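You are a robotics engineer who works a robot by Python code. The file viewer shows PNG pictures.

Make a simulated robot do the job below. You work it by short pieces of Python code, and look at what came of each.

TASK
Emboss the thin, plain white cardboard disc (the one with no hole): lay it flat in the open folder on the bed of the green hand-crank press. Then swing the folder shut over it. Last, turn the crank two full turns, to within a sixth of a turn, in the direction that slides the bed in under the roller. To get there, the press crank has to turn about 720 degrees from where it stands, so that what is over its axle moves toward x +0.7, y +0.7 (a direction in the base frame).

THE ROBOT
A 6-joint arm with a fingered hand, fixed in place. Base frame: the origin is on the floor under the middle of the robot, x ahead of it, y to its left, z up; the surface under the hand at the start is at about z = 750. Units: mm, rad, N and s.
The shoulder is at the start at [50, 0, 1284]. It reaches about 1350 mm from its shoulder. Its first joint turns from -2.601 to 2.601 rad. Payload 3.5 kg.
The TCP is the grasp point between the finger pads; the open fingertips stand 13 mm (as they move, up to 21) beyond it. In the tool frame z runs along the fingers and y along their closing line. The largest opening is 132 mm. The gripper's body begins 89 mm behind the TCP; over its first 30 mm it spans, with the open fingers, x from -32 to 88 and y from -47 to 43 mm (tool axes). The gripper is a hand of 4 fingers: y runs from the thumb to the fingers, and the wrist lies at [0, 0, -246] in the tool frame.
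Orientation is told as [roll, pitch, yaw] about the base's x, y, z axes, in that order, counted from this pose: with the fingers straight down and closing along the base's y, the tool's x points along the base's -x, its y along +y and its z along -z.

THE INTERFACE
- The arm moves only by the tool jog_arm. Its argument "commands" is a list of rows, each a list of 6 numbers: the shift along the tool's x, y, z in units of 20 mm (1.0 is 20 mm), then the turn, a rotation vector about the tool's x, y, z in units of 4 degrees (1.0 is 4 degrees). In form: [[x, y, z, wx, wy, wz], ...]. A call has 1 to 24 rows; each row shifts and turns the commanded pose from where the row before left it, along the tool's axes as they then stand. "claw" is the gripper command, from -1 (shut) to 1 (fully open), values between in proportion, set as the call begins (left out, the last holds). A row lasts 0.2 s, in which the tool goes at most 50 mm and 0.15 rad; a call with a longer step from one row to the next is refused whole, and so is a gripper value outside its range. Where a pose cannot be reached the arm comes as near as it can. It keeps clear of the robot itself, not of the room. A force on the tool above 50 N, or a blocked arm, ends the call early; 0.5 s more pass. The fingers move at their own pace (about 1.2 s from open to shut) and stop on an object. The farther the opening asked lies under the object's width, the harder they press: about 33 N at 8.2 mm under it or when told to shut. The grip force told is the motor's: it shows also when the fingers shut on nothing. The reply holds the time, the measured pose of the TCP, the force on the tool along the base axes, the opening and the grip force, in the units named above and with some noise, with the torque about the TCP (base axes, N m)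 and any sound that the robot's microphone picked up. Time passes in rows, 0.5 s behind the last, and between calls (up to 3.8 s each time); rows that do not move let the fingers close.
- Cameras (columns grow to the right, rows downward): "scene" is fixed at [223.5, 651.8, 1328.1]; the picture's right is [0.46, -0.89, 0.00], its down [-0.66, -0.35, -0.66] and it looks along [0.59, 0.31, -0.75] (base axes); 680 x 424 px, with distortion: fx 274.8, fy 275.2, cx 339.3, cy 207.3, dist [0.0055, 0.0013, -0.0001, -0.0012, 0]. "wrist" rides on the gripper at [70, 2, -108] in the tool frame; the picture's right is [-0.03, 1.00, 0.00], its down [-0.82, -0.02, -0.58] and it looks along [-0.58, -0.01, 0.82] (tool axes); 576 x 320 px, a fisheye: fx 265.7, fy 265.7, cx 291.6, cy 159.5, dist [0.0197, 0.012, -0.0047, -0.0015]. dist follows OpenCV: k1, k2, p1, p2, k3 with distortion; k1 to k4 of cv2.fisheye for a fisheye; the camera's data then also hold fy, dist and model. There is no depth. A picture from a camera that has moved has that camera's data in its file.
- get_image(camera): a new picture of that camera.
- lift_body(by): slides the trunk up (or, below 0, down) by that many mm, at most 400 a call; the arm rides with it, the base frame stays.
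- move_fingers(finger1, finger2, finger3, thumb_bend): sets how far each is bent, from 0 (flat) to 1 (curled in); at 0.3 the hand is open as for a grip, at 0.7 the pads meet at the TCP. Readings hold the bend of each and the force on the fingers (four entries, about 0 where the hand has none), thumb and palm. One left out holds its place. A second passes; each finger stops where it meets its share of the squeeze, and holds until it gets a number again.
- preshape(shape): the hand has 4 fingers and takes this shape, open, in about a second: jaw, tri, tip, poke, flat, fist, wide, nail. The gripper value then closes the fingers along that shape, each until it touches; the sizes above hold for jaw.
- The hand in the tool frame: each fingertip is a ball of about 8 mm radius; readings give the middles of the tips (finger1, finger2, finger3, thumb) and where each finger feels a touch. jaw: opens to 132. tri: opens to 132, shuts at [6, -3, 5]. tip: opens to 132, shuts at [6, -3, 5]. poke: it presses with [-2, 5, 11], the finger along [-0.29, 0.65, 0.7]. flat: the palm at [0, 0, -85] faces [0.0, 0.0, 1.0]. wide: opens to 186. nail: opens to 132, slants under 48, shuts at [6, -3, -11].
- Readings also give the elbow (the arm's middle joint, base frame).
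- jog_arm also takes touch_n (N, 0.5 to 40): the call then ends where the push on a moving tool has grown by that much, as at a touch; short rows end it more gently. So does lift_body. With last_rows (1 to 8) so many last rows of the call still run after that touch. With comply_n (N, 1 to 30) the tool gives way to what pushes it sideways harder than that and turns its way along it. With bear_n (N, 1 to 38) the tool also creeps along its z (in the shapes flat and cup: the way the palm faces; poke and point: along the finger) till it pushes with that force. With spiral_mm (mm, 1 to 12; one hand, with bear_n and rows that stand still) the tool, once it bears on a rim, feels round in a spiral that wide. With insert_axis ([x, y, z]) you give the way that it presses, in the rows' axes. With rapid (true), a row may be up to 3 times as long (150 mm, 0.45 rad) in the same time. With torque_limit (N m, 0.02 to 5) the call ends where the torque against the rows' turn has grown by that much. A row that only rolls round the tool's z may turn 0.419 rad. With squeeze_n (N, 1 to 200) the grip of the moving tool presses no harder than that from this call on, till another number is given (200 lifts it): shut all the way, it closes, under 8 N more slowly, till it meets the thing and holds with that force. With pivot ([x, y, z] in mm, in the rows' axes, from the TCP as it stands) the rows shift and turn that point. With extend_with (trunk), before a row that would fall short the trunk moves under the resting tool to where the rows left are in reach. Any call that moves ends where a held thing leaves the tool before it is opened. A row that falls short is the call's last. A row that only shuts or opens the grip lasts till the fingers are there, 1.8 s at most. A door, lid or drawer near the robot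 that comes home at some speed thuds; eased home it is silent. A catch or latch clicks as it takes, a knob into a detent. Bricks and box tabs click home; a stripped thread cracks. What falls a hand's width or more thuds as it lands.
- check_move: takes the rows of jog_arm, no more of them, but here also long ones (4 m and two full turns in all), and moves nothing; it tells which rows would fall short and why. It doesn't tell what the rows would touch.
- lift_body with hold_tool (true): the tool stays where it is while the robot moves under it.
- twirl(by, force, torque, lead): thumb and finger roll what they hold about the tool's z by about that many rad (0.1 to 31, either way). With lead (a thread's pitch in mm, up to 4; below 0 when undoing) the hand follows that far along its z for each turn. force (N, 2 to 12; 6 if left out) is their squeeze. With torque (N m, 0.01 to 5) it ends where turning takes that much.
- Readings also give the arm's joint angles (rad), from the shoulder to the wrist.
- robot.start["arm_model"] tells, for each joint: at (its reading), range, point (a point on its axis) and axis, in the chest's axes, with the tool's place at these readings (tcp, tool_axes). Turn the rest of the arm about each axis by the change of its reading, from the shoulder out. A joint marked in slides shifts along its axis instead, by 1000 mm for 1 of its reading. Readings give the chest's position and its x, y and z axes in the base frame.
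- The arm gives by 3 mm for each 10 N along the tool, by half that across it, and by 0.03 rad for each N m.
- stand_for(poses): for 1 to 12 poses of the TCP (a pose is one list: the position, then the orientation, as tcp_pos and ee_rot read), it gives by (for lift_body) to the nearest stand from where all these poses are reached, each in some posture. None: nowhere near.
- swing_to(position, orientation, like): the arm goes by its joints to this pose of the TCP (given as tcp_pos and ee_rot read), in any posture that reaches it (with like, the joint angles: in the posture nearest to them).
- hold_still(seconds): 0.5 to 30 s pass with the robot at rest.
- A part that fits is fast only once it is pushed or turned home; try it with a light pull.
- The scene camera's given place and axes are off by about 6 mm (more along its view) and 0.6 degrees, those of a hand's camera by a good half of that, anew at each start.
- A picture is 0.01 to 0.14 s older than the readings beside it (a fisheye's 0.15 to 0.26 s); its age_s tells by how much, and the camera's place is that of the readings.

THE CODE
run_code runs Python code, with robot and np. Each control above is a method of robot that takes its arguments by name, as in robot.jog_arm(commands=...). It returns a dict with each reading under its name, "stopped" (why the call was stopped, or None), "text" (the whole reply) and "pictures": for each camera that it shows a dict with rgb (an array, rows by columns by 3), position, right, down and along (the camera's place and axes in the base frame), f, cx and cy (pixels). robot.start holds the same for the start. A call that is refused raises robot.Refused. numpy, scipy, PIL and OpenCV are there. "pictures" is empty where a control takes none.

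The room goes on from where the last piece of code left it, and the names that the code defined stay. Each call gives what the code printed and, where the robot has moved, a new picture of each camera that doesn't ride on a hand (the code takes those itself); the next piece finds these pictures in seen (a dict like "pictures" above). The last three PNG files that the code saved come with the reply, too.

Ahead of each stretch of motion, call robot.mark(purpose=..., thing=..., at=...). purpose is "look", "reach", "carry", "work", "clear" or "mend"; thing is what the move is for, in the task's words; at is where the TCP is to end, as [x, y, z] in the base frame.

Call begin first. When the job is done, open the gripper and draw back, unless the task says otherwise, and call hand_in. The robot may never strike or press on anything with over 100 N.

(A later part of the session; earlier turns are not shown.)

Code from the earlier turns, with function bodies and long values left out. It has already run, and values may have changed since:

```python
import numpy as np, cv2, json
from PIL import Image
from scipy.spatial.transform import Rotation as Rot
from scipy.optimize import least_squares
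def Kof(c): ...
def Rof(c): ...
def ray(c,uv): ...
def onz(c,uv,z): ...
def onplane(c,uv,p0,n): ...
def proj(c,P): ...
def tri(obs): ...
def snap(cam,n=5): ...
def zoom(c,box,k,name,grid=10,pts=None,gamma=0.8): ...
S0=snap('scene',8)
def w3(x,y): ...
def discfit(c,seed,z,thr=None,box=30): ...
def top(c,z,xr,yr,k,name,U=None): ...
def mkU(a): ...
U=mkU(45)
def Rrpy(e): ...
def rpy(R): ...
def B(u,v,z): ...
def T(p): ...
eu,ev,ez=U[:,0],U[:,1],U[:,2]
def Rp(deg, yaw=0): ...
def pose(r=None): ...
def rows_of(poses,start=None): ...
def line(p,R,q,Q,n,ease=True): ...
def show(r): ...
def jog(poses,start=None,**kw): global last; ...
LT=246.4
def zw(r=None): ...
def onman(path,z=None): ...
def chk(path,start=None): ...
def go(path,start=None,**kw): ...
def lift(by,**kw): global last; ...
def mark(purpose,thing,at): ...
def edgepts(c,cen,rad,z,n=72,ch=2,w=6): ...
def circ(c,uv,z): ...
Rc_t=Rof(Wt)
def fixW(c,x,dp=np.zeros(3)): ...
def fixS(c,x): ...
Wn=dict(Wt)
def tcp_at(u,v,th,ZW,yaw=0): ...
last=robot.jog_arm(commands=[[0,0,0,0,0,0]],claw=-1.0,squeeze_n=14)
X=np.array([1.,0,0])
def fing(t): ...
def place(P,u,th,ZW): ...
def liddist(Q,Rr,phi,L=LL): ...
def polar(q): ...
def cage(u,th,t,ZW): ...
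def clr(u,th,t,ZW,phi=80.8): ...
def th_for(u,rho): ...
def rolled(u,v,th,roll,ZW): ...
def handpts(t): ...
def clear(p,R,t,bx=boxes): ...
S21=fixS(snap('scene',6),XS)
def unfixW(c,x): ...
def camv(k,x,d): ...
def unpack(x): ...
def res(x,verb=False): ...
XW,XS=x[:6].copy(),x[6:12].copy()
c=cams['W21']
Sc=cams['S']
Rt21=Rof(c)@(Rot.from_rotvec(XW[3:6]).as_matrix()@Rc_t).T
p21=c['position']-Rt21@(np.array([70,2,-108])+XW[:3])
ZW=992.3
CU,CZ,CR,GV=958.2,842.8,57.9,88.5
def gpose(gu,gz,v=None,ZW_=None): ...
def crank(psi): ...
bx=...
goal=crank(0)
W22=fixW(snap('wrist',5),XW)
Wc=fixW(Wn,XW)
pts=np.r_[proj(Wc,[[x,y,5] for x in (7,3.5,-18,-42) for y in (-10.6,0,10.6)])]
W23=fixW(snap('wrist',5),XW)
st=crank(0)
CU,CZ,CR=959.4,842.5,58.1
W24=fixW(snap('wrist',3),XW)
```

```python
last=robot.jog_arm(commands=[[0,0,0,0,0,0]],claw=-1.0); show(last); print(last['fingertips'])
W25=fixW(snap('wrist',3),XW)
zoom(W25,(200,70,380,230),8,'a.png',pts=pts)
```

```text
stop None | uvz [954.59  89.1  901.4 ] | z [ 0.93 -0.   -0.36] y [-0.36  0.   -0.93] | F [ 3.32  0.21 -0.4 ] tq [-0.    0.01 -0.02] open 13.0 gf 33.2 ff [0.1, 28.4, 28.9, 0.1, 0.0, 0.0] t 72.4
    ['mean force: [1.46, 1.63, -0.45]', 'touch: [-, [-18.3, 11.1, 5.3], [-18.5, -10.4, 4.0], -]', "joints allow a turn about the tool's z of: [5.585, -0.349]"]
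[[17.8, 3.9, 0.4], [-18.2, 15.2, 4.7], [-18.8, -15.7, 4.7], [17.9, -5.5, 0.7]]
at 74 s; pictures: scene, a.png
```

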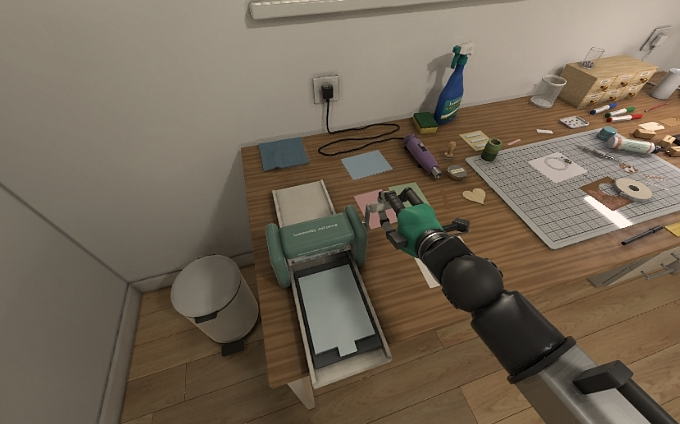

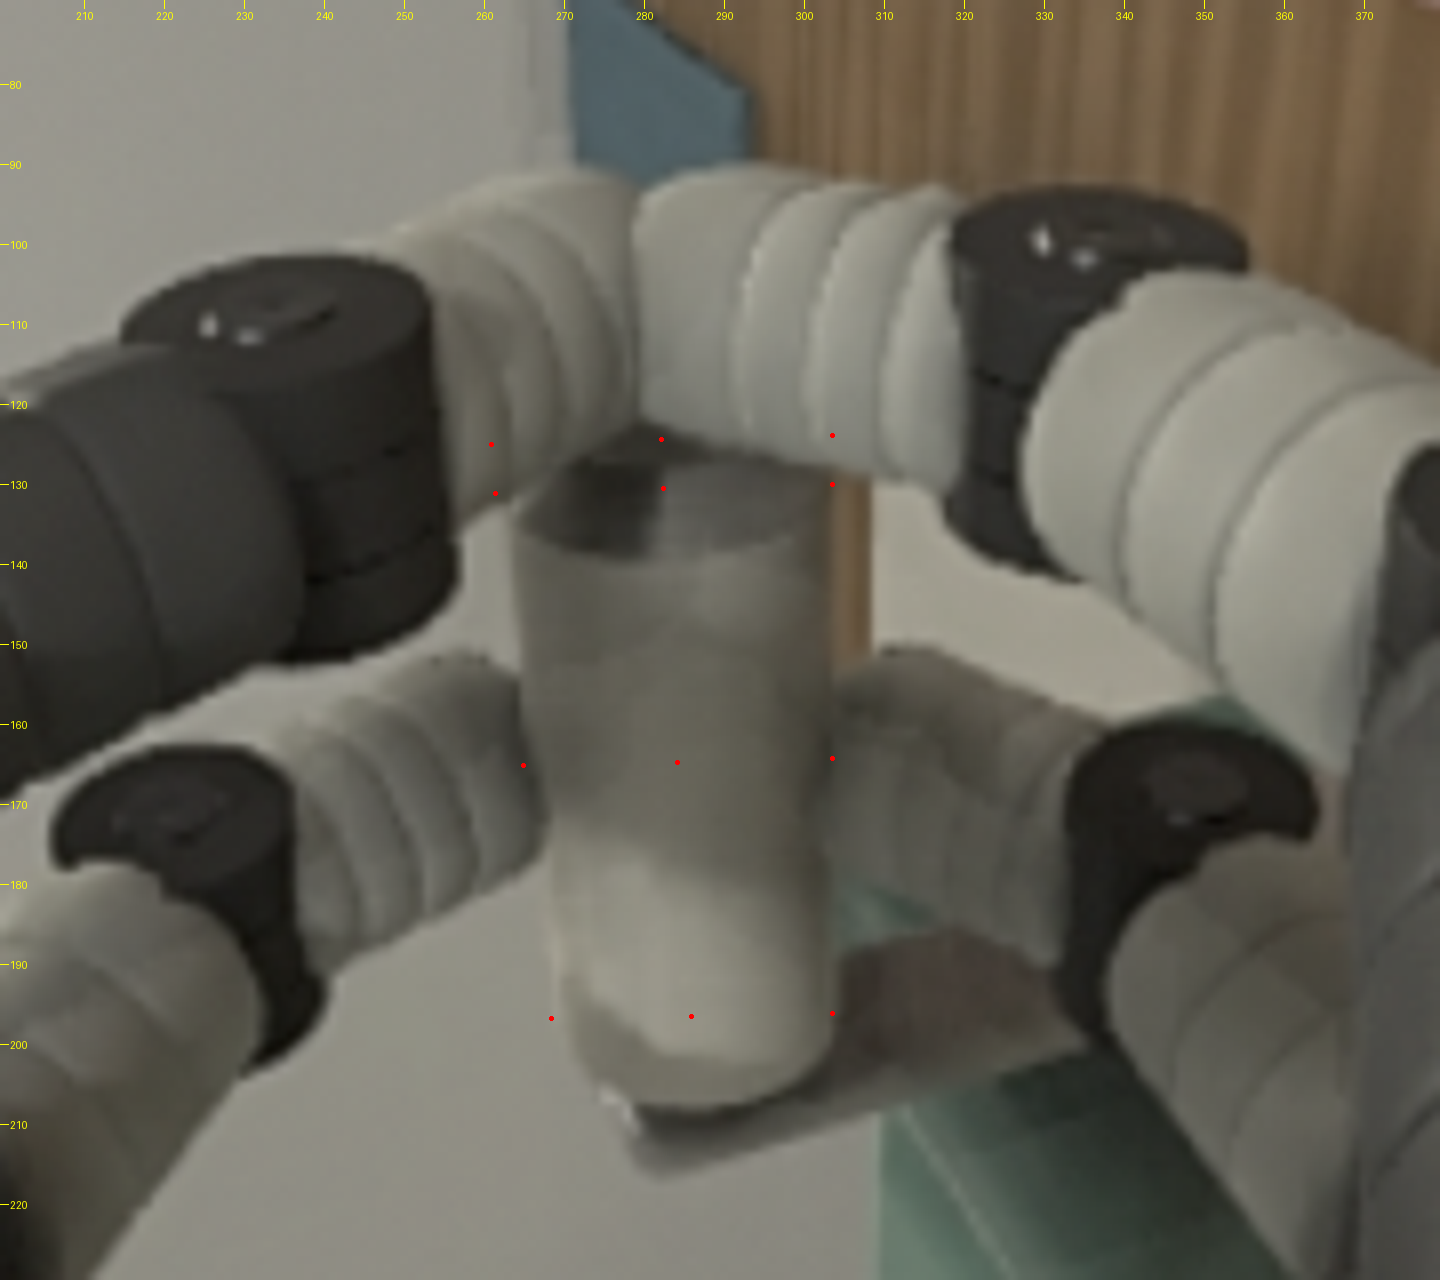

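```python
def turn(a0,angs,st=None):
    path=[crank(a) for a in angs]
    mark('work','press crank',path[-1][0])
    r=go(path,start=st or crank(a0))
    a=np.radians(angs[-1]); F=T(r['force'])
    print('radial F',round(F[0]*np.sin(a)+F[2]*np.cos(a),1),'tangential F',round(F[0]*np.cos(a)-F[2]*np.sin(a),1),'axial',round(F[1],1),'| pos err',T(pose()[0]-path[-1][0]),r['fingertips'][1:3],r['joint angles'])
    return r
turn(0,[4,12,22,33,45,57,68,78,86,90])
W26=fixW(snap('wrist',3),XW); S26=fixS(snap('scene',4),XS)
Image.fromarray(W26['rgb']).resize((1728,960),Image.LANCZOS).save('a.png')
zoom(S26,(255,170,455,400),5,'b.png')
```

```text
stop None | uvz [1013.85   88.11  844.5 ] | z [ 0.8 -0.  -0.6] y [-0.6  0.  -0.8] | F [1.56 0.42 4.9 ] tq [ 0.12  0.13 -0.03] open 0.4 gf 26.5 ff [0.1, 0.0, 4.8, 0.1, 0.0, 0.0] t 76.9
    ['touch: [-, -, [-17.5, -34.3, -45.3], -]', "joints allow a turn about the tool's z of: [5.76, 0.0]"]
radial F 1.6 tangential F -4.9 axial 0.4 | pos err [ 0.37 -0.39 -0.98] [[-17.0, 5.5, 5.2], [-18.4, -13.0, 5.2]] [-0.944, 0.0, 0.147, 0.162, -0.215, -0.656, -2.869]
at 77 s; pictures: scene, a.png, b.png
```

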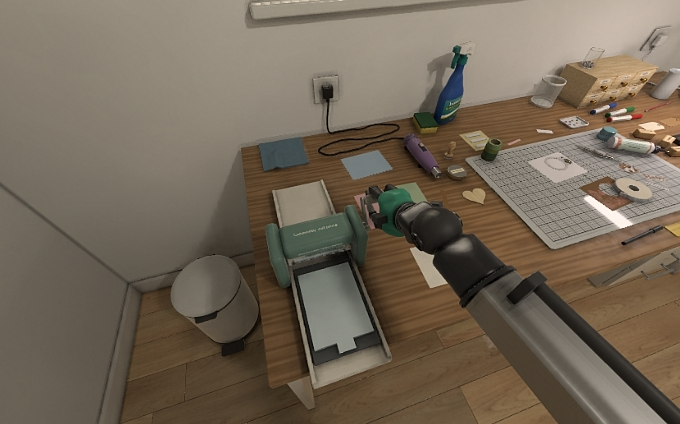

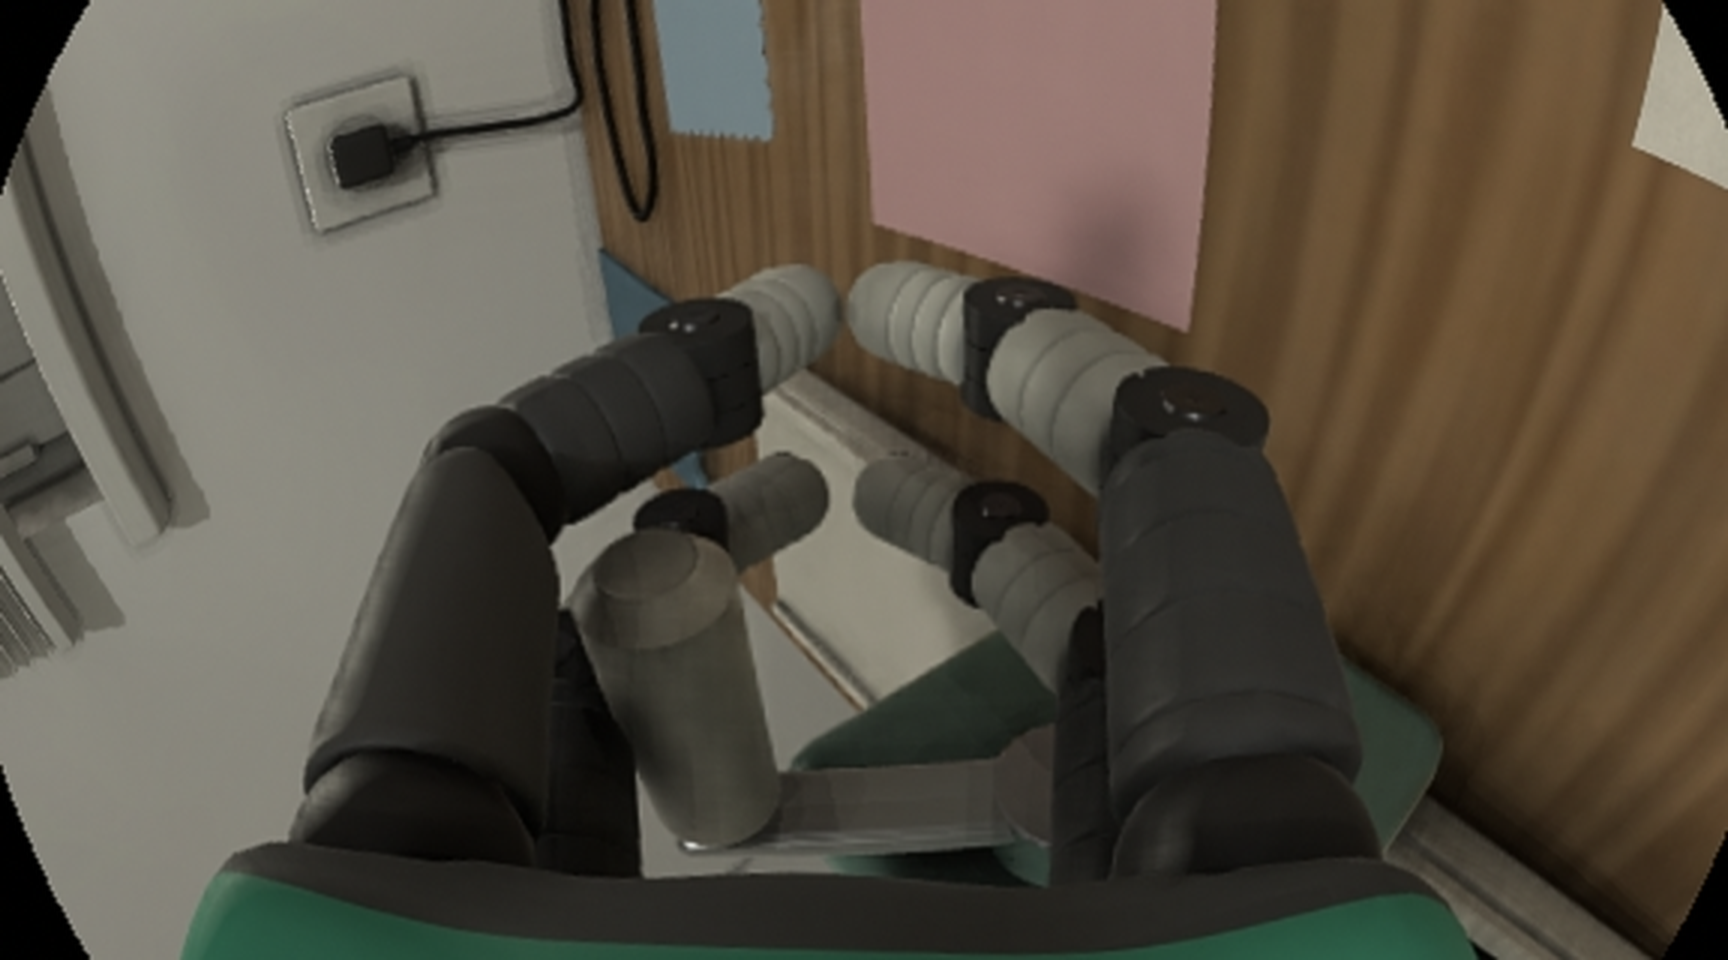

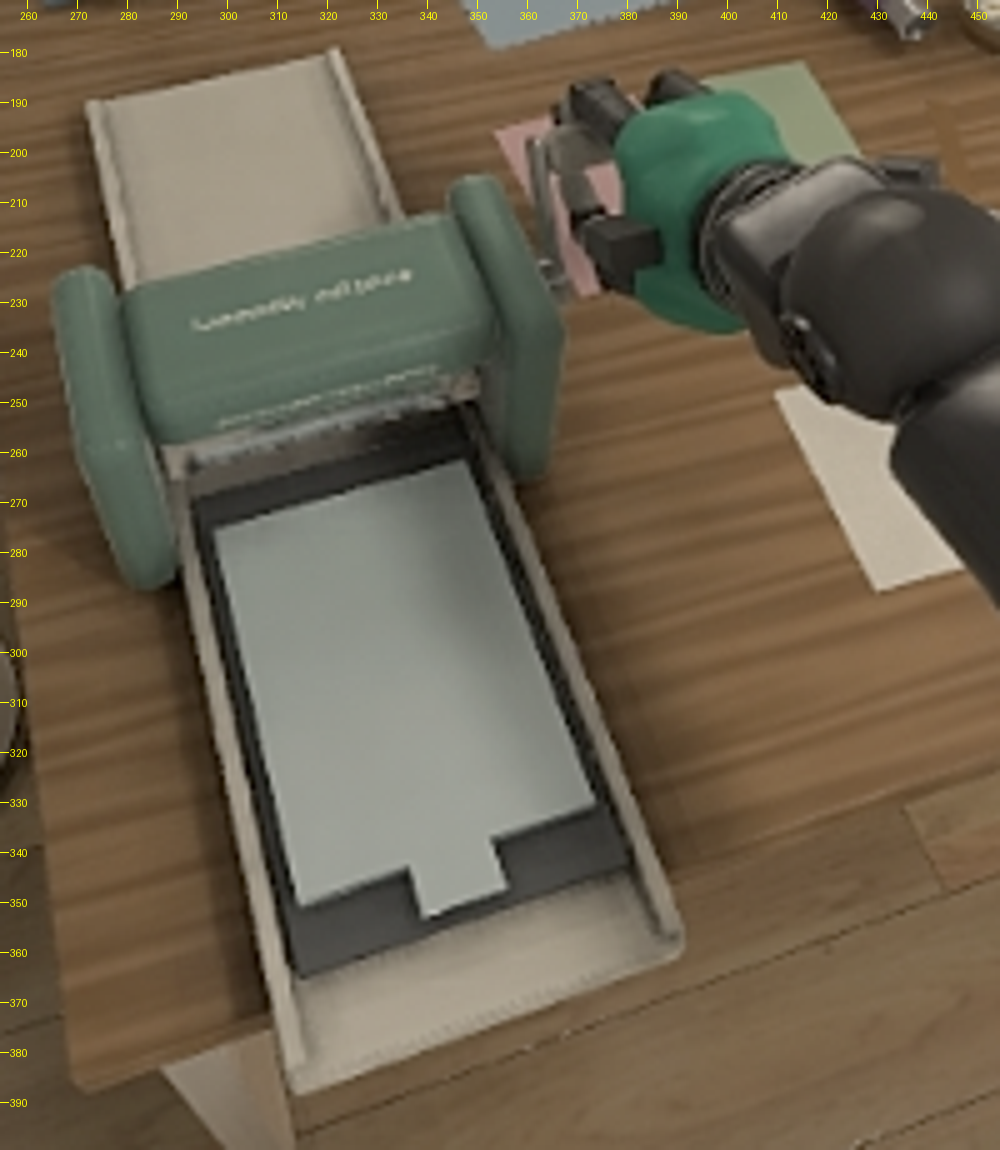

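```python
def crank_angle(W,obs):
    def f(x): return np.concatenate([proj(W,B(CU+CR*np.sin(x[0]),v,CZ+CR*np.cos(x[0])))[0]-uv for v,uv in obs])
    r=least_squares(f,[0.5]); return np.degrees(r.x[0]),r.fun
print(crank_angle(W26,[(81,w3(645,565)),(84.6,w3(657,595))]))
for v,uv in ((81,w3(645,565)),(84.6,w3(657,595)),(130.5,w3(718,797))):
    q=T(onplane(W26,uv,B(0,v,0),ev)[0]); print(q,np.degrees(np.arctan2(q[0]-CU,q[2]-CZ)),np.hypot(q[0]-CU,q[2]-CZ),'tool',onplane(Wc,uv,[88.5-v,0,0],X)[0])
print('bed',T(onz(S26,[(314.2,351),(373.6,330.3)],785)), T(onz(fixS(S0,XS),[(314.8,354.3),(375,333.2)],785)))
# inner outline of the inner finger pair in the tool frame
for n,L in (('f3',[(828,497),(790,555),(745,580),(640,720),(640,800),(642,875)]),('f2',[(853,490),(880,540),(950,580),(990,615),(1058,690),(1053,780),(1050,880)])):
    print(n,[tuple(onplane(Wc,w3(*uv),[-18,0,0],X)[0][1:].round().tolist()) for uv in L])
print('palm edge',[tuple(onplane(Wc,w3(850,875),[x,0,0],X)[0].round().tolist()) for x in (30,25,20)])
```

```text
(np.float64(37.6553953290083), array([-3.1 ,  0.01, -5.03, -2.84]))
[994.17  81.   887.53] 37.67204861273596 56.88959800913824 tool [  7.5  -23.17 -42.04]
[992.27  84.6  887.56] 36.10760864526967 55.76982580373306 tool [  3.9  -22.1  -43.48]
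[992.14 130.5  887.81] 35.85389644979323 55.903960534336235 tool [-42.   -22.24 -43.37]
bed [[760.79 307.66 785.  ]
 [762.   192.09 785.  ]] [[755.24 307.91 785.  ]
 [756.4  191.52 785.  ]]
f3 [(-5.0, 5.0), (-10.0, -11.0), (-17.0, -17.0), (-29.0, -46.0), (-26.0, -59.0), (-24.0, -70.0)]
f2 [(-0.0, 7.0), (5.0, -8.0), (16.0, -18.0), (21.0, -26.0), (29.0, -42.0), (26.0, -56.0), (24.0, -71.0)]
palm edge [(30.0, 3.0, -92.0), (25.0, 3.0, -90.0), (20.0, 3.0, -87.0)]
at 77 s; pictures: none, as the robot has not moved
```

```python
HR=10.3
_up=np.array([[10,5],[27,-9.4],[39.5,-42.5],[32,-92.]]); _r=[8.2,9.2,9.6,10]
_P=np.concatenate([np.linspace(_up[i],_up[i+1],30) for i in range(3)]); _R=np.concatenate([np.linspace(_r[i],_r[i+1],30) for i in range(3)])
gy=np.arange(-60,60.1,.5); gz=np.arange(-110,30.1,.5); GY,GZ=np.meshgrid(gy,gz,indexing='ij')
SD=np.minimum((np.hypot(abs(GY)[...,None]-_P[:,0],GZ[...,None]-_P[:,1])-_R).min(-1),GZ+85)-HR
from scipy.ndimage import map_coordinates,label
lab,_=label(SD>-1.5); inside=lab==lab[120,130]
SD=np.where(inside|(SD<0),SD,-5)
def sdf(y,z): return map_coordinates(SD,[(y+60)*2,(z+110)*2],order=1,cval=-20)
def totool(tu,tz,hu,hz):
    s=(ZW-tz)/LT; co=np.sqrt(1-s*s); du,dz=hu-tu,hz-tz
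    return -du*s-dz*co, du*co-dz*s
def lowest(tz):
    s=(ZW-tz)/LT; co=np.sqrt(1-s*s)
    return tz-np.maximum(5*s+10*co+9,np.maximum(-9.4*s+27*co+10,-42.5*s+40*co+11))
def simulate(TU,TZ,psi0,du=0,dz=0,dr=0):
    psi=psi0; out=[]; off=np.arange(-12,25,.25); order=np.argsort(abs(off),kind='stable'); off=off[order]
    for tu,tz in zip(TU,TZ):
        a=np.radians(psi+off); y,z=totool(tu,tz,CU+du+(CR+dr)*np.sin(a),CZ+dz+(CR+dr)*np.cos(a)); d=sdf(y,z)
        ok=np.nonzero(d>=0)[0]; i=ok[0] if len(ok) else np.argmax(d)
        psi+=off[i]; e=np.radians(psi+np.array([-.6,0.]))
        dd=sdf(*totool(tu,tz,CU+du+(CR+dr)*np.sin(e),CZ+dz+(CR+dr)*np.cos(e)))
        out.append((psi,min(d[i],0),(dd[1]-dd[0])/(np.radians(.6)*CR) if off[i]>0 else np.nan,y[i],z[i]))
    return np.array(out)
def loop(x,s):
    a=np.radians(s); Bs=np.c_[np.ones_like(a),np.sin(a),np.cos(a),np.sin(2*a),np.cos(2*a)]
    return Bs@x[:5],Bs@x[5:]
sS=np.arange(90,451,4.)
def cost(x,verb=False):
    TU,TZ=loop(x,sS)
    if (ZW-TZ.min())/LT>.95: return 1e4
    lo=lowest(TZ); J=0.6*np.sum(np.maximum(0,755.5+np.clip((TU-985)*.15,0,3)-lo)**2)
    a=np.radians(np.arange(-20,110,1.)); d=sdf(*totool(TU[0],TZ[0],CU+CR*np.sin(a),CZ+CR*np.cos(a)))
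    if d.max()<0: return 1e4
    p0=np.degrees(a[np.nonzero(d>=0)[0][0]])
    for pert in ((0,0),(3,0),(-3,0),(0,2.5),(0,-1.5)):
        o=simulate(TU,TZ,p0,*pert); c=np.nan_to_num(o[:,2],nan=.9)
        J+=np.sum(o[:,1]**2)*.5+np.sum(np.maximum(0,.8-c)**2)*2+0.01*(o[-1,0]-o[0,0]-360)**2*(abs(o[-1,0]-o[0,0]-360)>15)+0.002*np.sum((np.diff(o[:,0])-4)**2)
    return J+0.004*np.sum(x[[3,4,8,9]]**2)
from scipy.optimize import minimize
import time; t0=time.time()
x0=np.array([CU+24,66,5,0,0,826,-3,52,0,0.])
rr=minimize(cost,x0,method='Nelder-Mead',options=dict(maxfev=900,initial_simplex=np.r_[[x0],x0+np.eye(10)*5]))
XL=rr.x; print(XL,cost(x0),rr.fun,time.time()-t0)
TU,TZ=loop(XL,sS); o=simulate(TU,TZ,37)
for i in range(0,len(sS),3): print(sS[i],round(TU[i]),round(TZ[i]),'low',lowest(TZ[i]).round(1),o[i])
```

```text
[989.54  68.33   8.38  -7.41  -4.9  825.36   2.38  53.27  -1.66   1.58] 60.56121785555424 7.707186238362413 55.94976210594177
90.0 1063 826 low 802.6 [ 55.     0.     0.98   0.94 -74.68]
102.0 1062 816 low 793.7 [ 62.     0.     0.96  -0.81 -74.52]
114.0 1057 806 low 785.5 [ 66.25   0.     0.96  -5.35 -74.55]
126.0 1048 797 low 778.0 [ 68.25   0.     0.96 -13.05 -74.47]
138.0 1036 789 low 770.4 [ 86.5    0.     0.65 -16.95 -57.35]
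150.0 1020 783 low 764.1 [108.5    0.     0.5  -16.73 -38.35]
162.0 1003 778 low 759.4 [133.5    0.     0.8  -10.86 -22.37]
174.0 985 775 low 756.4 [157.75   0.     0.74  -3.38 -14.28]
186.0 968 773 low 755.3 [176.25   0.     0.92  -1.11 -12.02]
198.0 952 774 low 756.2 [191.75   0.     0.99  -1.24 -12.17]
210.0 939 777 low 759.1 [205.25   0.     0.99  -2.1  -13.22]
222.0 930 783 low 764.2 [216.5    0.     0.93  -2.74 -13.7 ]
234.0 924 790 low 771.2 [225.5    0.     0.84  -1.89 -12.96]
246.0 921 799 low 779.8 [233.75   0.     0.76   1.47 -12.54]
258.0 922 810 low 788.7 [245.25   0.     0.9    6.09 -16.79]
270.0 926 821 low 798.5 [256.5    0.     0.79  10.67 -21.95]
282.0 932 833 low 808.8 [269.5    0.     0.94  13.15 -28.99]
294.0 939 845 low 819.0 [280.75   0.     0.99  15.45 -34.63]
306.0 948 856 low 828.6 [291.25   0.     0.99  17.1  -39.66]
318.0 957 865 low 836.9 [300.25   0.     0.97  18.95 -44.26]
330.0 967 873 low 843.5 [310.5    0.     1.    18.24 -48.65]
342.0 977 878 low 848.0 [319.5    0.     0.97  17.59 -53.03]
354.0 987 880 low 850.2 [327.5    0.     0.93  16.78 -58.03]
366.0 999 880 low 850.1 [334.5    0.     0.89  15.88 -64.12]
378.0 1010 877 low 847.6 [341.     0.     0.84  14.65 -71.25]
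390.0 1022 872 low 843.1 [353.     0.     0.8    9.51 -74.63]
402.0 1034 865 low 836.8 [368.     0.     0.92   4.2  -74.69]
414.0 1044 857 low 829.2 [382.     0.     0.98   1.5  -74.57]
426.0 1053 847 low 820.7 [394.75   0.     1.     0.8  -74.52]
438.0 1060 837 low 811.7 [406.     0.     0.99   1.06 -74.46]
450.0 1063 826 low 802.6 [415.     0.     0.98   0.94 -74.68]
at 77 s; pictures: none, as the robot has not moved
```

```python
from scipy.interpolate import CubicSpline
def hpose(tu,tz): return rolled(tu,GV,np.degrees(np.arcsin((ZW-tz)/LT)),-180,ZW)
cur=T(crank(90)[0])[[0,2]]
sj=np.arange(156,800,3.); Lu,Lz=loop(XL,sj)
K=np.r_[[cur,(1024,833),(1031,817),(1031.5,802),(1024,788)],np.c_[Lu,Lz]]
d=np.r_[0,np.cumsum(np.linalg.norm(np.diff(K,axis=0),axis=1))]; sp=CubicSpline(d,K)
dd_=np.arange(0,d[-1],1.); D=sp(dd_); O=simulate(D[:,0],D[:,1],36.5)
from scipy.ndimage import gaussian_filter1d
M=np.r_[0,np.cumsum(gaussian_filter1d(np.hypot(1,0.8*CR*np.radians(np.diff(O[:,0]))),6))]
print('worst pen',O[:,1].min(),'worst cos',np.nanmin(O[:,2]),'low',lowest(D[:,1]).min())
for i in range(0,150,10): print(D[i],O[i])
def idx(psi): return int(np.argmax(O[:,0]>=psi))
def seg(i0,i1,n):
    w=np.ones(n); w[0]=.5; w[-1]=.4; w[-2]=.8
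    ii=np.interp(M[i0]+np.cumsum(w)/w.sum()*(M[i1]-M[i0]),M,dd_)
    return [hpose(*sp(i)) for i in ii]
def run_seg(i0,i1,n,**kw):
    path=seg(i0,i1,n); mark('work','press crank',path[-1][0])
    r=go(path,start=hpose(*D[i0]),**kw)
    a=np.radians(O[i1,0]); F=T(r['force'])
    print('expect',O[i1],'radial F',round(F[0]*np.sin(a)+F[2]*np.cos(a),1),'tangential F',round(F[0]*np.cos(a)-F[2]*np.sin(a),1),'| pos err',T(pose()[0]-path[-1][0]),r['fingertips'],r['joint angles'])
i1=idx(176); print(M[i1],M[idx(450)],M[idx(720)])
run_seg(0,i1,13,claw=-0.93)
W27=fixW(snap('wrist',3),XW); S27=fixS(snap('scene',4),XS)
Image.fromarray(W27['rgb']).resize((1728,960),Image.LANCZOS).save('a.png')
zoom(S27,(255,170,455,400),5,'b.png')
```

```text
worst pen -4.293377243173872 worst cos 0.09285164678153014 low 755.3039257504876
[1013.48  845.48] [ 34.25  -4.29    nan -23.43 -44.02]
[1020.28  838.14] [ 44.75  -3.97   0.21 -23.09 -44.13]
[1025.91  829.84] [ 80.75   0.      nan -10.5  -21.4 ]
[1029.96  820.67] [ 80.75   0.      nan -13.16 -31.19]
[1032.01  810.79] [ 80.75   0.      nan -16.52 -40.56]
[1031.22  800.82] [ 84.5    0.     0.69 -18.87 -45.52]
[1026.98  791.72] [ 95.75   0.     0.35 -18.16 -42.27]
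[1020.01  784.34] [109.5    0.     0.52 -15.86 -35.85]
[1011.14  779.71] [123.     0.     0.68 -13.14 -28.39]
[1001.43  777.32] [135.5    0.     0.82 -10.46 -21.36]
[991.61 775.45] [149.5    0.     0.65  -5.67 -16.24]
[981.7  774.14] [161.5    0.     0.79  -2.75 -13.54]
[971.72 773.43] [172.25   0.     0.88  -1.29 -12.28]
[961.73 773.43] [182.25   0.     0.95  -0.97 -11.9 ]
[951.77 774.32] [192.25   0.     0.99  -1.16 -12.28]
183.1263040083949 579.5461363747493 938.5266107385697
stop None | uvz [970.29  87.12 770.6 ] | z [ 0.45 -0.01 -0.89] y [-0.89  0.01 -0.45] | F [ 8.34 -2.83 -1.8 ] tq [ 0.05  0.43 -0.22] open 5.6 gf 0.0 ff [0.1, 0.0, 9.1, 0.0, 0.0, 0.0] t 80.0
    ['touch: [-, -, [-19.2, -30.5, -34.2], -]', "joints allow a turn about the tool's z of: [5.934, 0.0]"]
expect [176.25   0.     0.92  -1.11 -12.02] radial F 2.3 tangential F -8.2 | pos err [ 2.57 -1.38 -2.74] [[17.5, 9.9, 5.5], [-17.5, 10.4, 4.9], [-17.8, -10.0, 5.6], [18.2, -9.7, 5.3]] [-0.935, 0.0, 0.169, 0.185, -0.084, -1.112, -2.965]
at 80 s; pictures: scene, a.png, b.png
```

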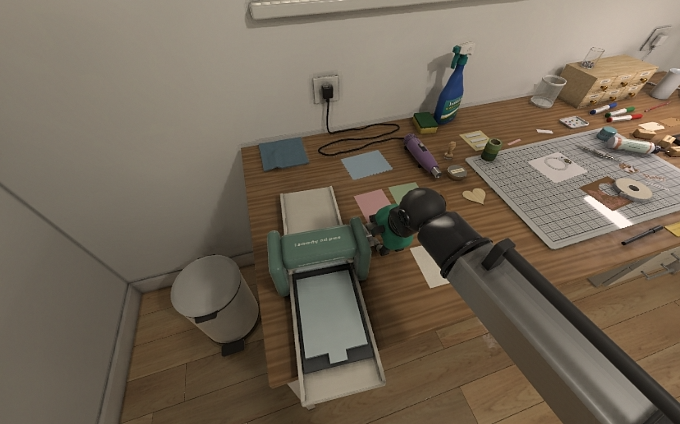

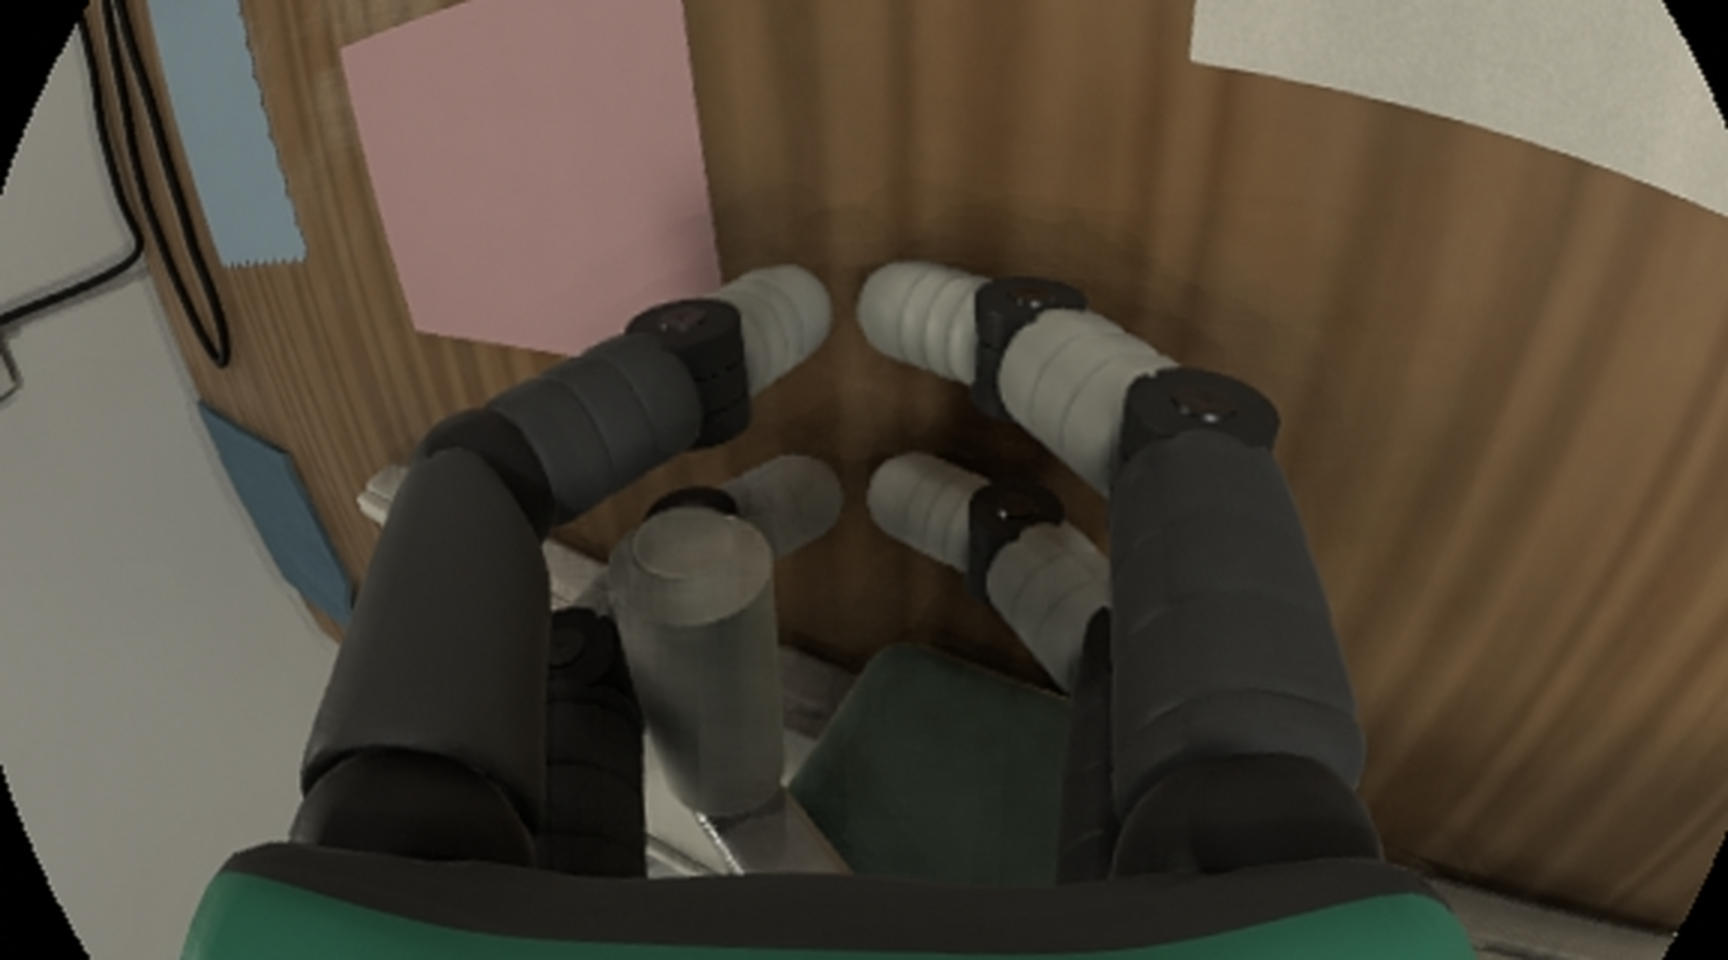

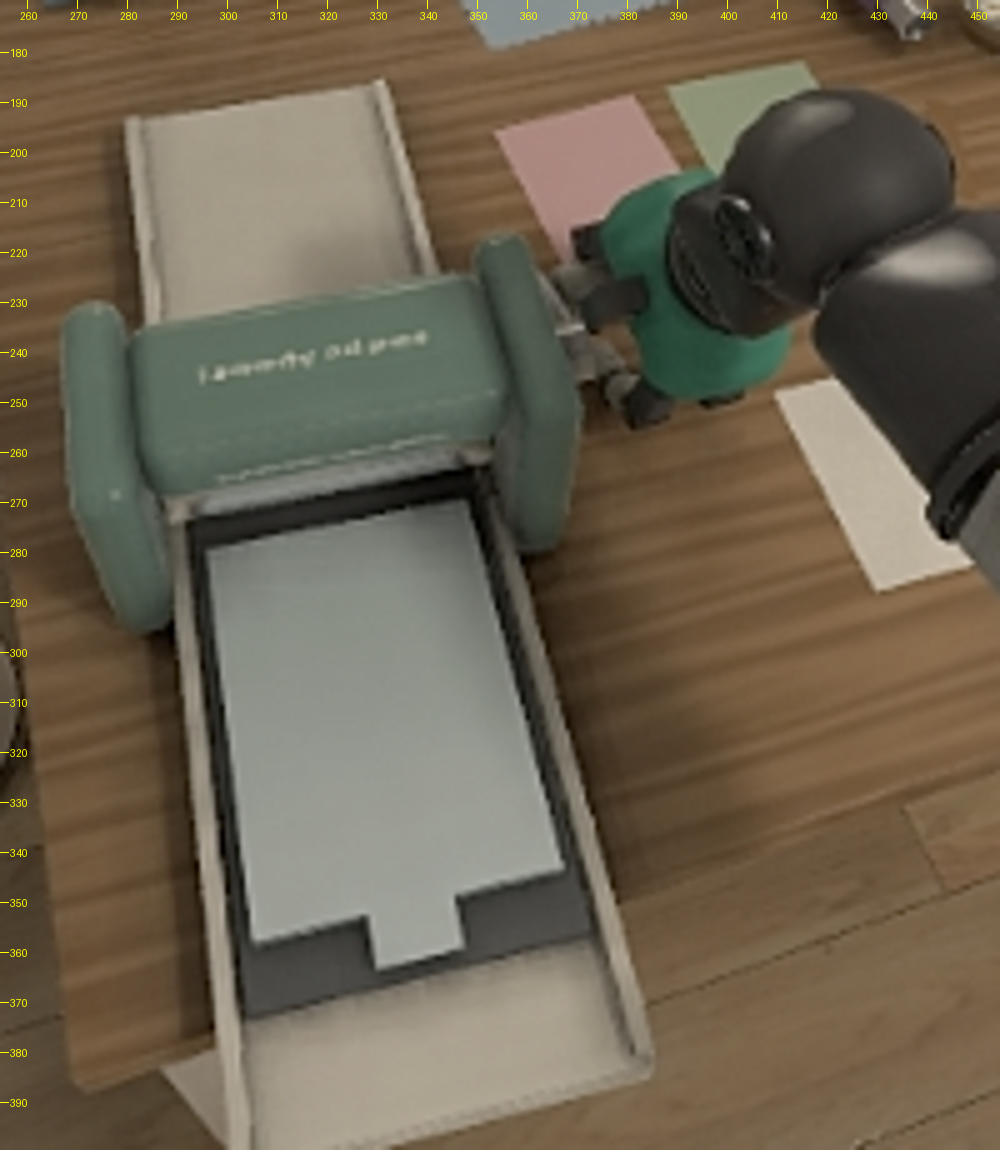

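```python
S27=fixS(robot.get_image(camera='scene')['pictures']['scene'],XS); S27['rgb']=snap('scene',8)['rgb']
Sb=dict(S27); Sb['rgb']=S21['rgb']   # before
zoom(S27,(260,175,400,300),10,'a.png',grid=5)
zoom(S27,(280,300,400,415),10,'b.png',grid=5)
zoom(W27,(190,150,310,300),9,'c.png',grid=5)
```

```text
at 80 s; pictures: a.png, b.png, c.png
```

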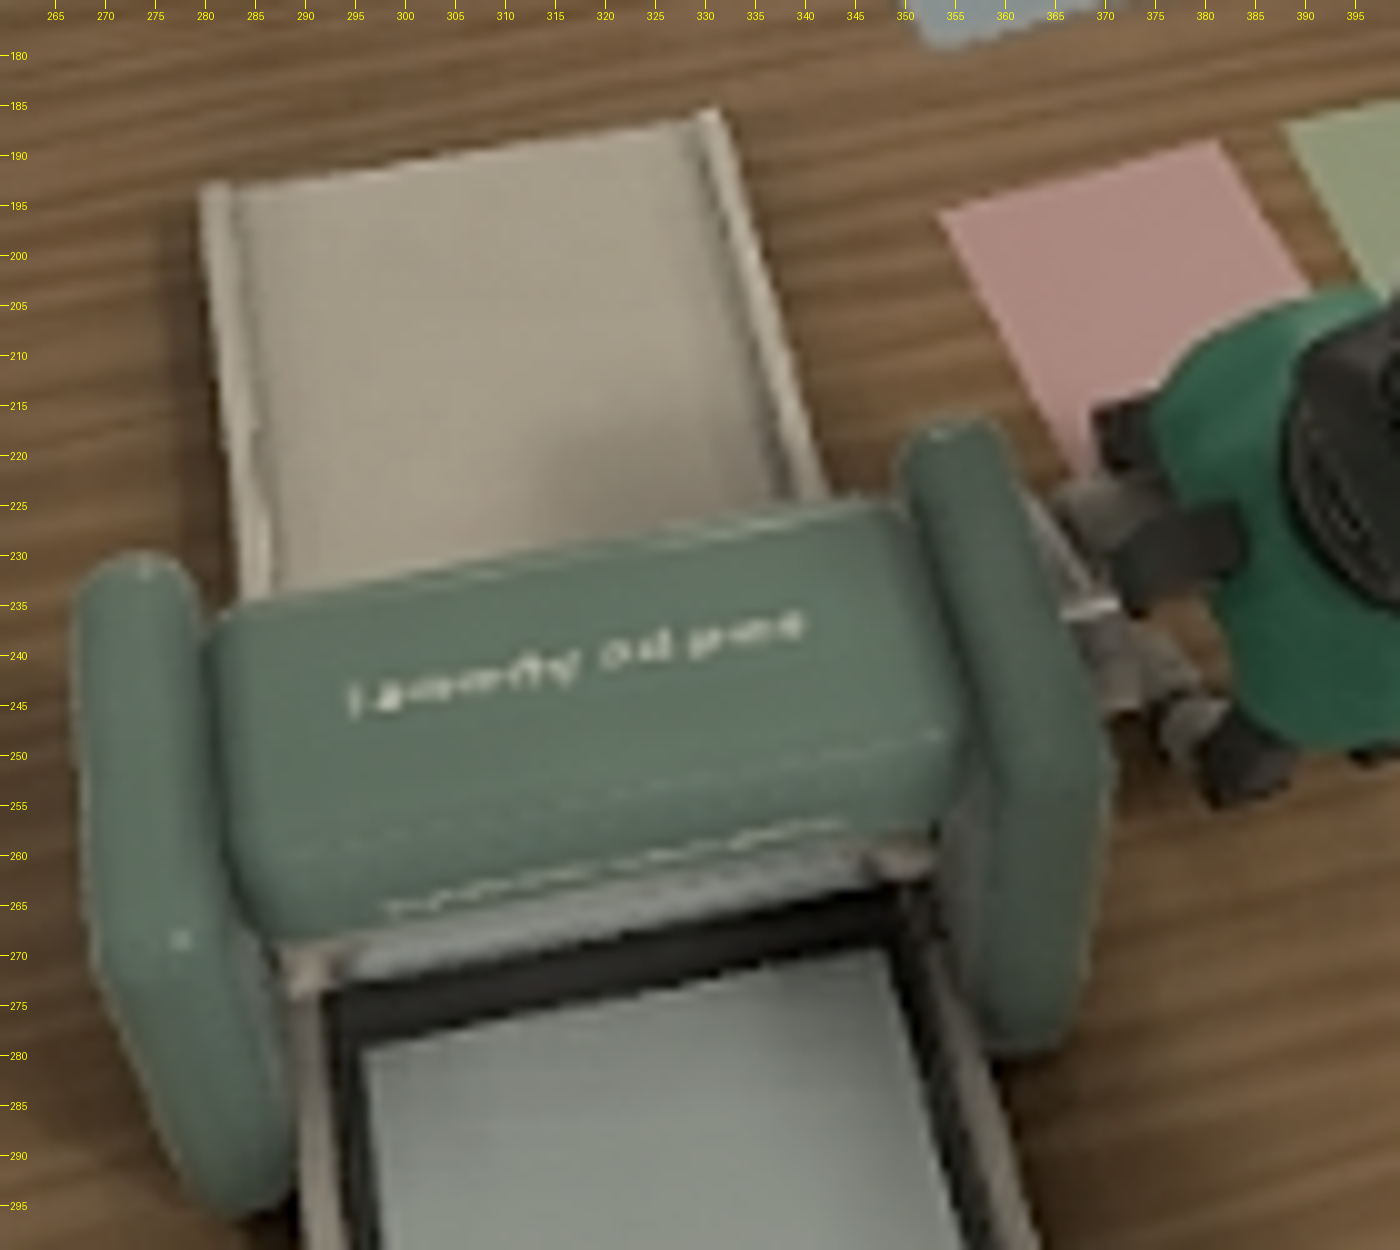

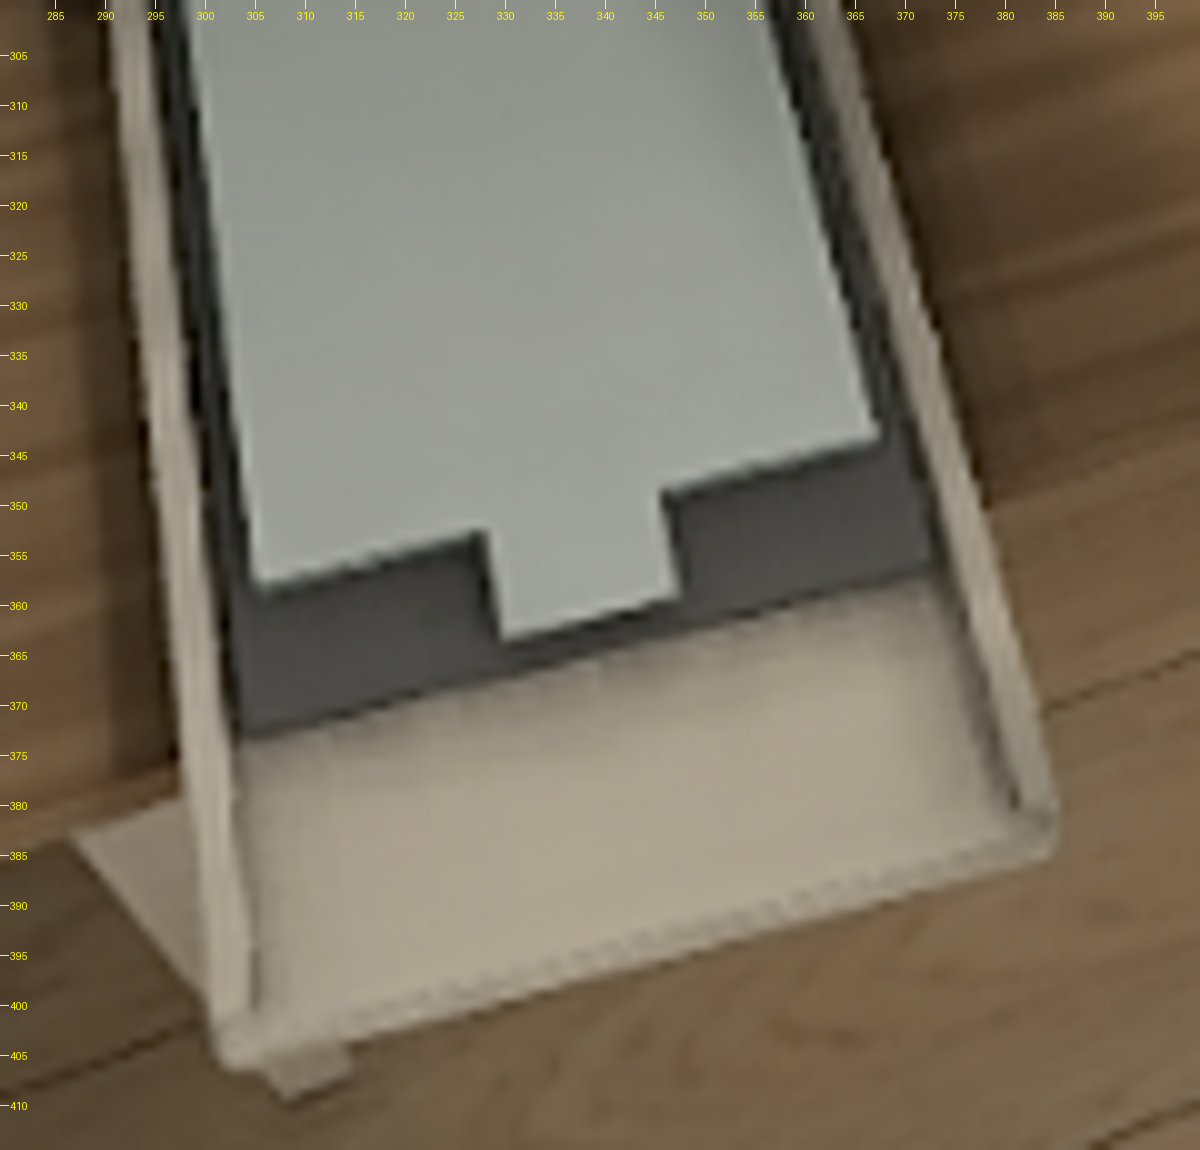

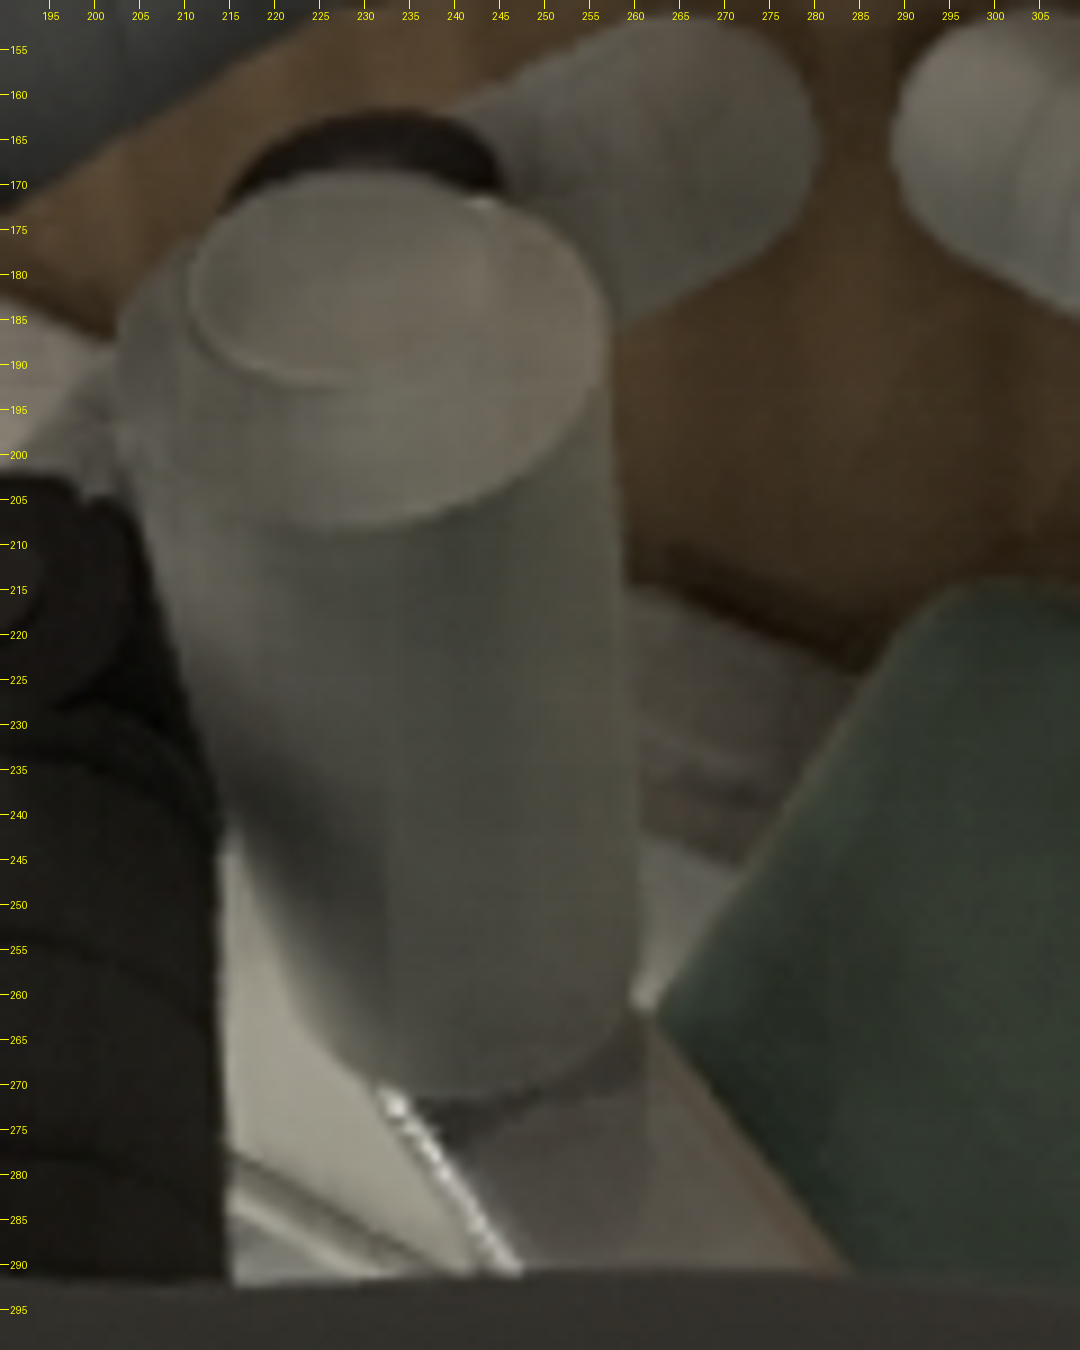

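```python
from scipy.ndimage import gaussian_filter
PC0=np.array([959.4,250.])
def ptf(Q,x):   # press-frame uvz -> world uvz ; x=(du,dv,yaw deg)
    a=np.radians(x[2]); Rm=np.array([[np.cos(a),-np.sin(a)],[np.sin(a),np.cos(a)]]); Q=np.array(Q,float).reshape(-1,3).copy()
    Q[:,:2]=(Q[:,:2]-PC0)@Rm.T+PC0+x[:2]; return Q
def grid(u0,u1,v0,v1,z,st=2.):
    a,b=np.meshgrid(np.arange(u0,u1,st),np.arange(v0,v1,st)); return np.c_[a.ravel(),b.ravel(),np.full(a.size,z)]
def samp(c,g,Q):
    uv=proj(c,Q@U.T); return map_coordinates(g,[uv[:,1],uv[:,0]],order=1,mode='nearest')
def feat_img(c,s): return gaussian_filter(c['rgb'][...,2].astype(float),s)
Sref=dict(S27); Sref['rgb']=S21['rgb']
print(T(onz(Sref,[(271.7,189.5),(322,178.8)],778)),T(onz(Sref,[(314,388.5),(391,360)],762)))
patches=[grid(1170,1215,160,335,775),grid(700,722,172,330,762),grid(935,985,190,310,872),grid(1050,1170,312,338,778),grid(722,880,318,334,778)]
bedp=grid(728,800,188,312,784)
def track(c,x0):
    x=np.array(x0,float)
    for s in (2.5,1.2,.7):
        g0=feat_img(Sref,s); g=feat_img(c,s)
        ref=[samp(Sref,g0,p) for p in patches]; rb=samp(Sref,g0,bedp[bedp[:,0]>742])
        def f(x):
            o=[]
            for p,r0 in zip(patches+[bedp[bedp[:,0]>742]+[x[3],0,0]],ref+[rb]):
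                v=samp(c,g,ptf(p,x)); o.append((v-v.mean())/v.std()-(r0-r0.mean())/r0.std())
            return np.concatenate(o)
        r=least_squares(f,x,loss='soft_l1',f_scale=.3,diff_step=None,x_scale=[1,1,.3,1]); x=r.x
    return x,np.std(r.fun).round(2)
S26c=dict(S27); S26c['rgb']=S26['rgb']
print('after quarter',track(S26c,[0,0,0,5]))
XP,q=track(S27,[-24,-2,-6,18]); print('now',XP,q)
print('hub now',ptf([CU,134,CZ],XP),'handle mid plane',ptf([CU,106.5,CZ],XP))
def crank_angle(W,obs,xp):
    def f(x): return np.concatenate([proj(W,ptf([CU+CR*np.sin(x[0]),v,CZ+CR*np.cos(x[0])],xp)@U.T)[0]-uv for v,uv in obs])
    r=min((least_squares(f,[a]) for a in (0,1.5,3,4.5)),key=lambda r:r.cost); return np.degrees(r.x[0])%360,r.fun
print(crank_angle(W27,[(81,(227,181)),(84.6,(229.7,188.5))],XP))
p,R=pose()
for a in (110,115,120,125): print(a,R.T@(U@ptf([CU+CR*np.sin(np.radians(a)),106.5,CZ+CR*np.cos(np.radians(a))],XP)[0]-p))
```

```text
[[1202.44  323.41  778.  ]
 [1202.93  176.51  778.  ]] [[709.26 322.19 762.  ]
 [709.97 176.27 762.  ]]
after quarter (array([-0.04, -0.02, -0.01,  5.52]), np.float64(0.12))
now [-27.64   2.6   -5.02  19.67] 0.36
hub now [[921.62 137.04 842.5 ]] handle mid plane [[919.21 109.65 842.5 ]]
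(np.float64(118.4006258430551), array([3.24, 6.23, 1.57, 5.77]))
110 [-17.68 -26.12 -45.15]
115 [-17.84 -22.3  -41.82]
120 [-18.04 -18.2  -38.85]
125 [-18.26 -13.86 -36.24]
at 80 s; pictures: none, as the robot has not moved
```

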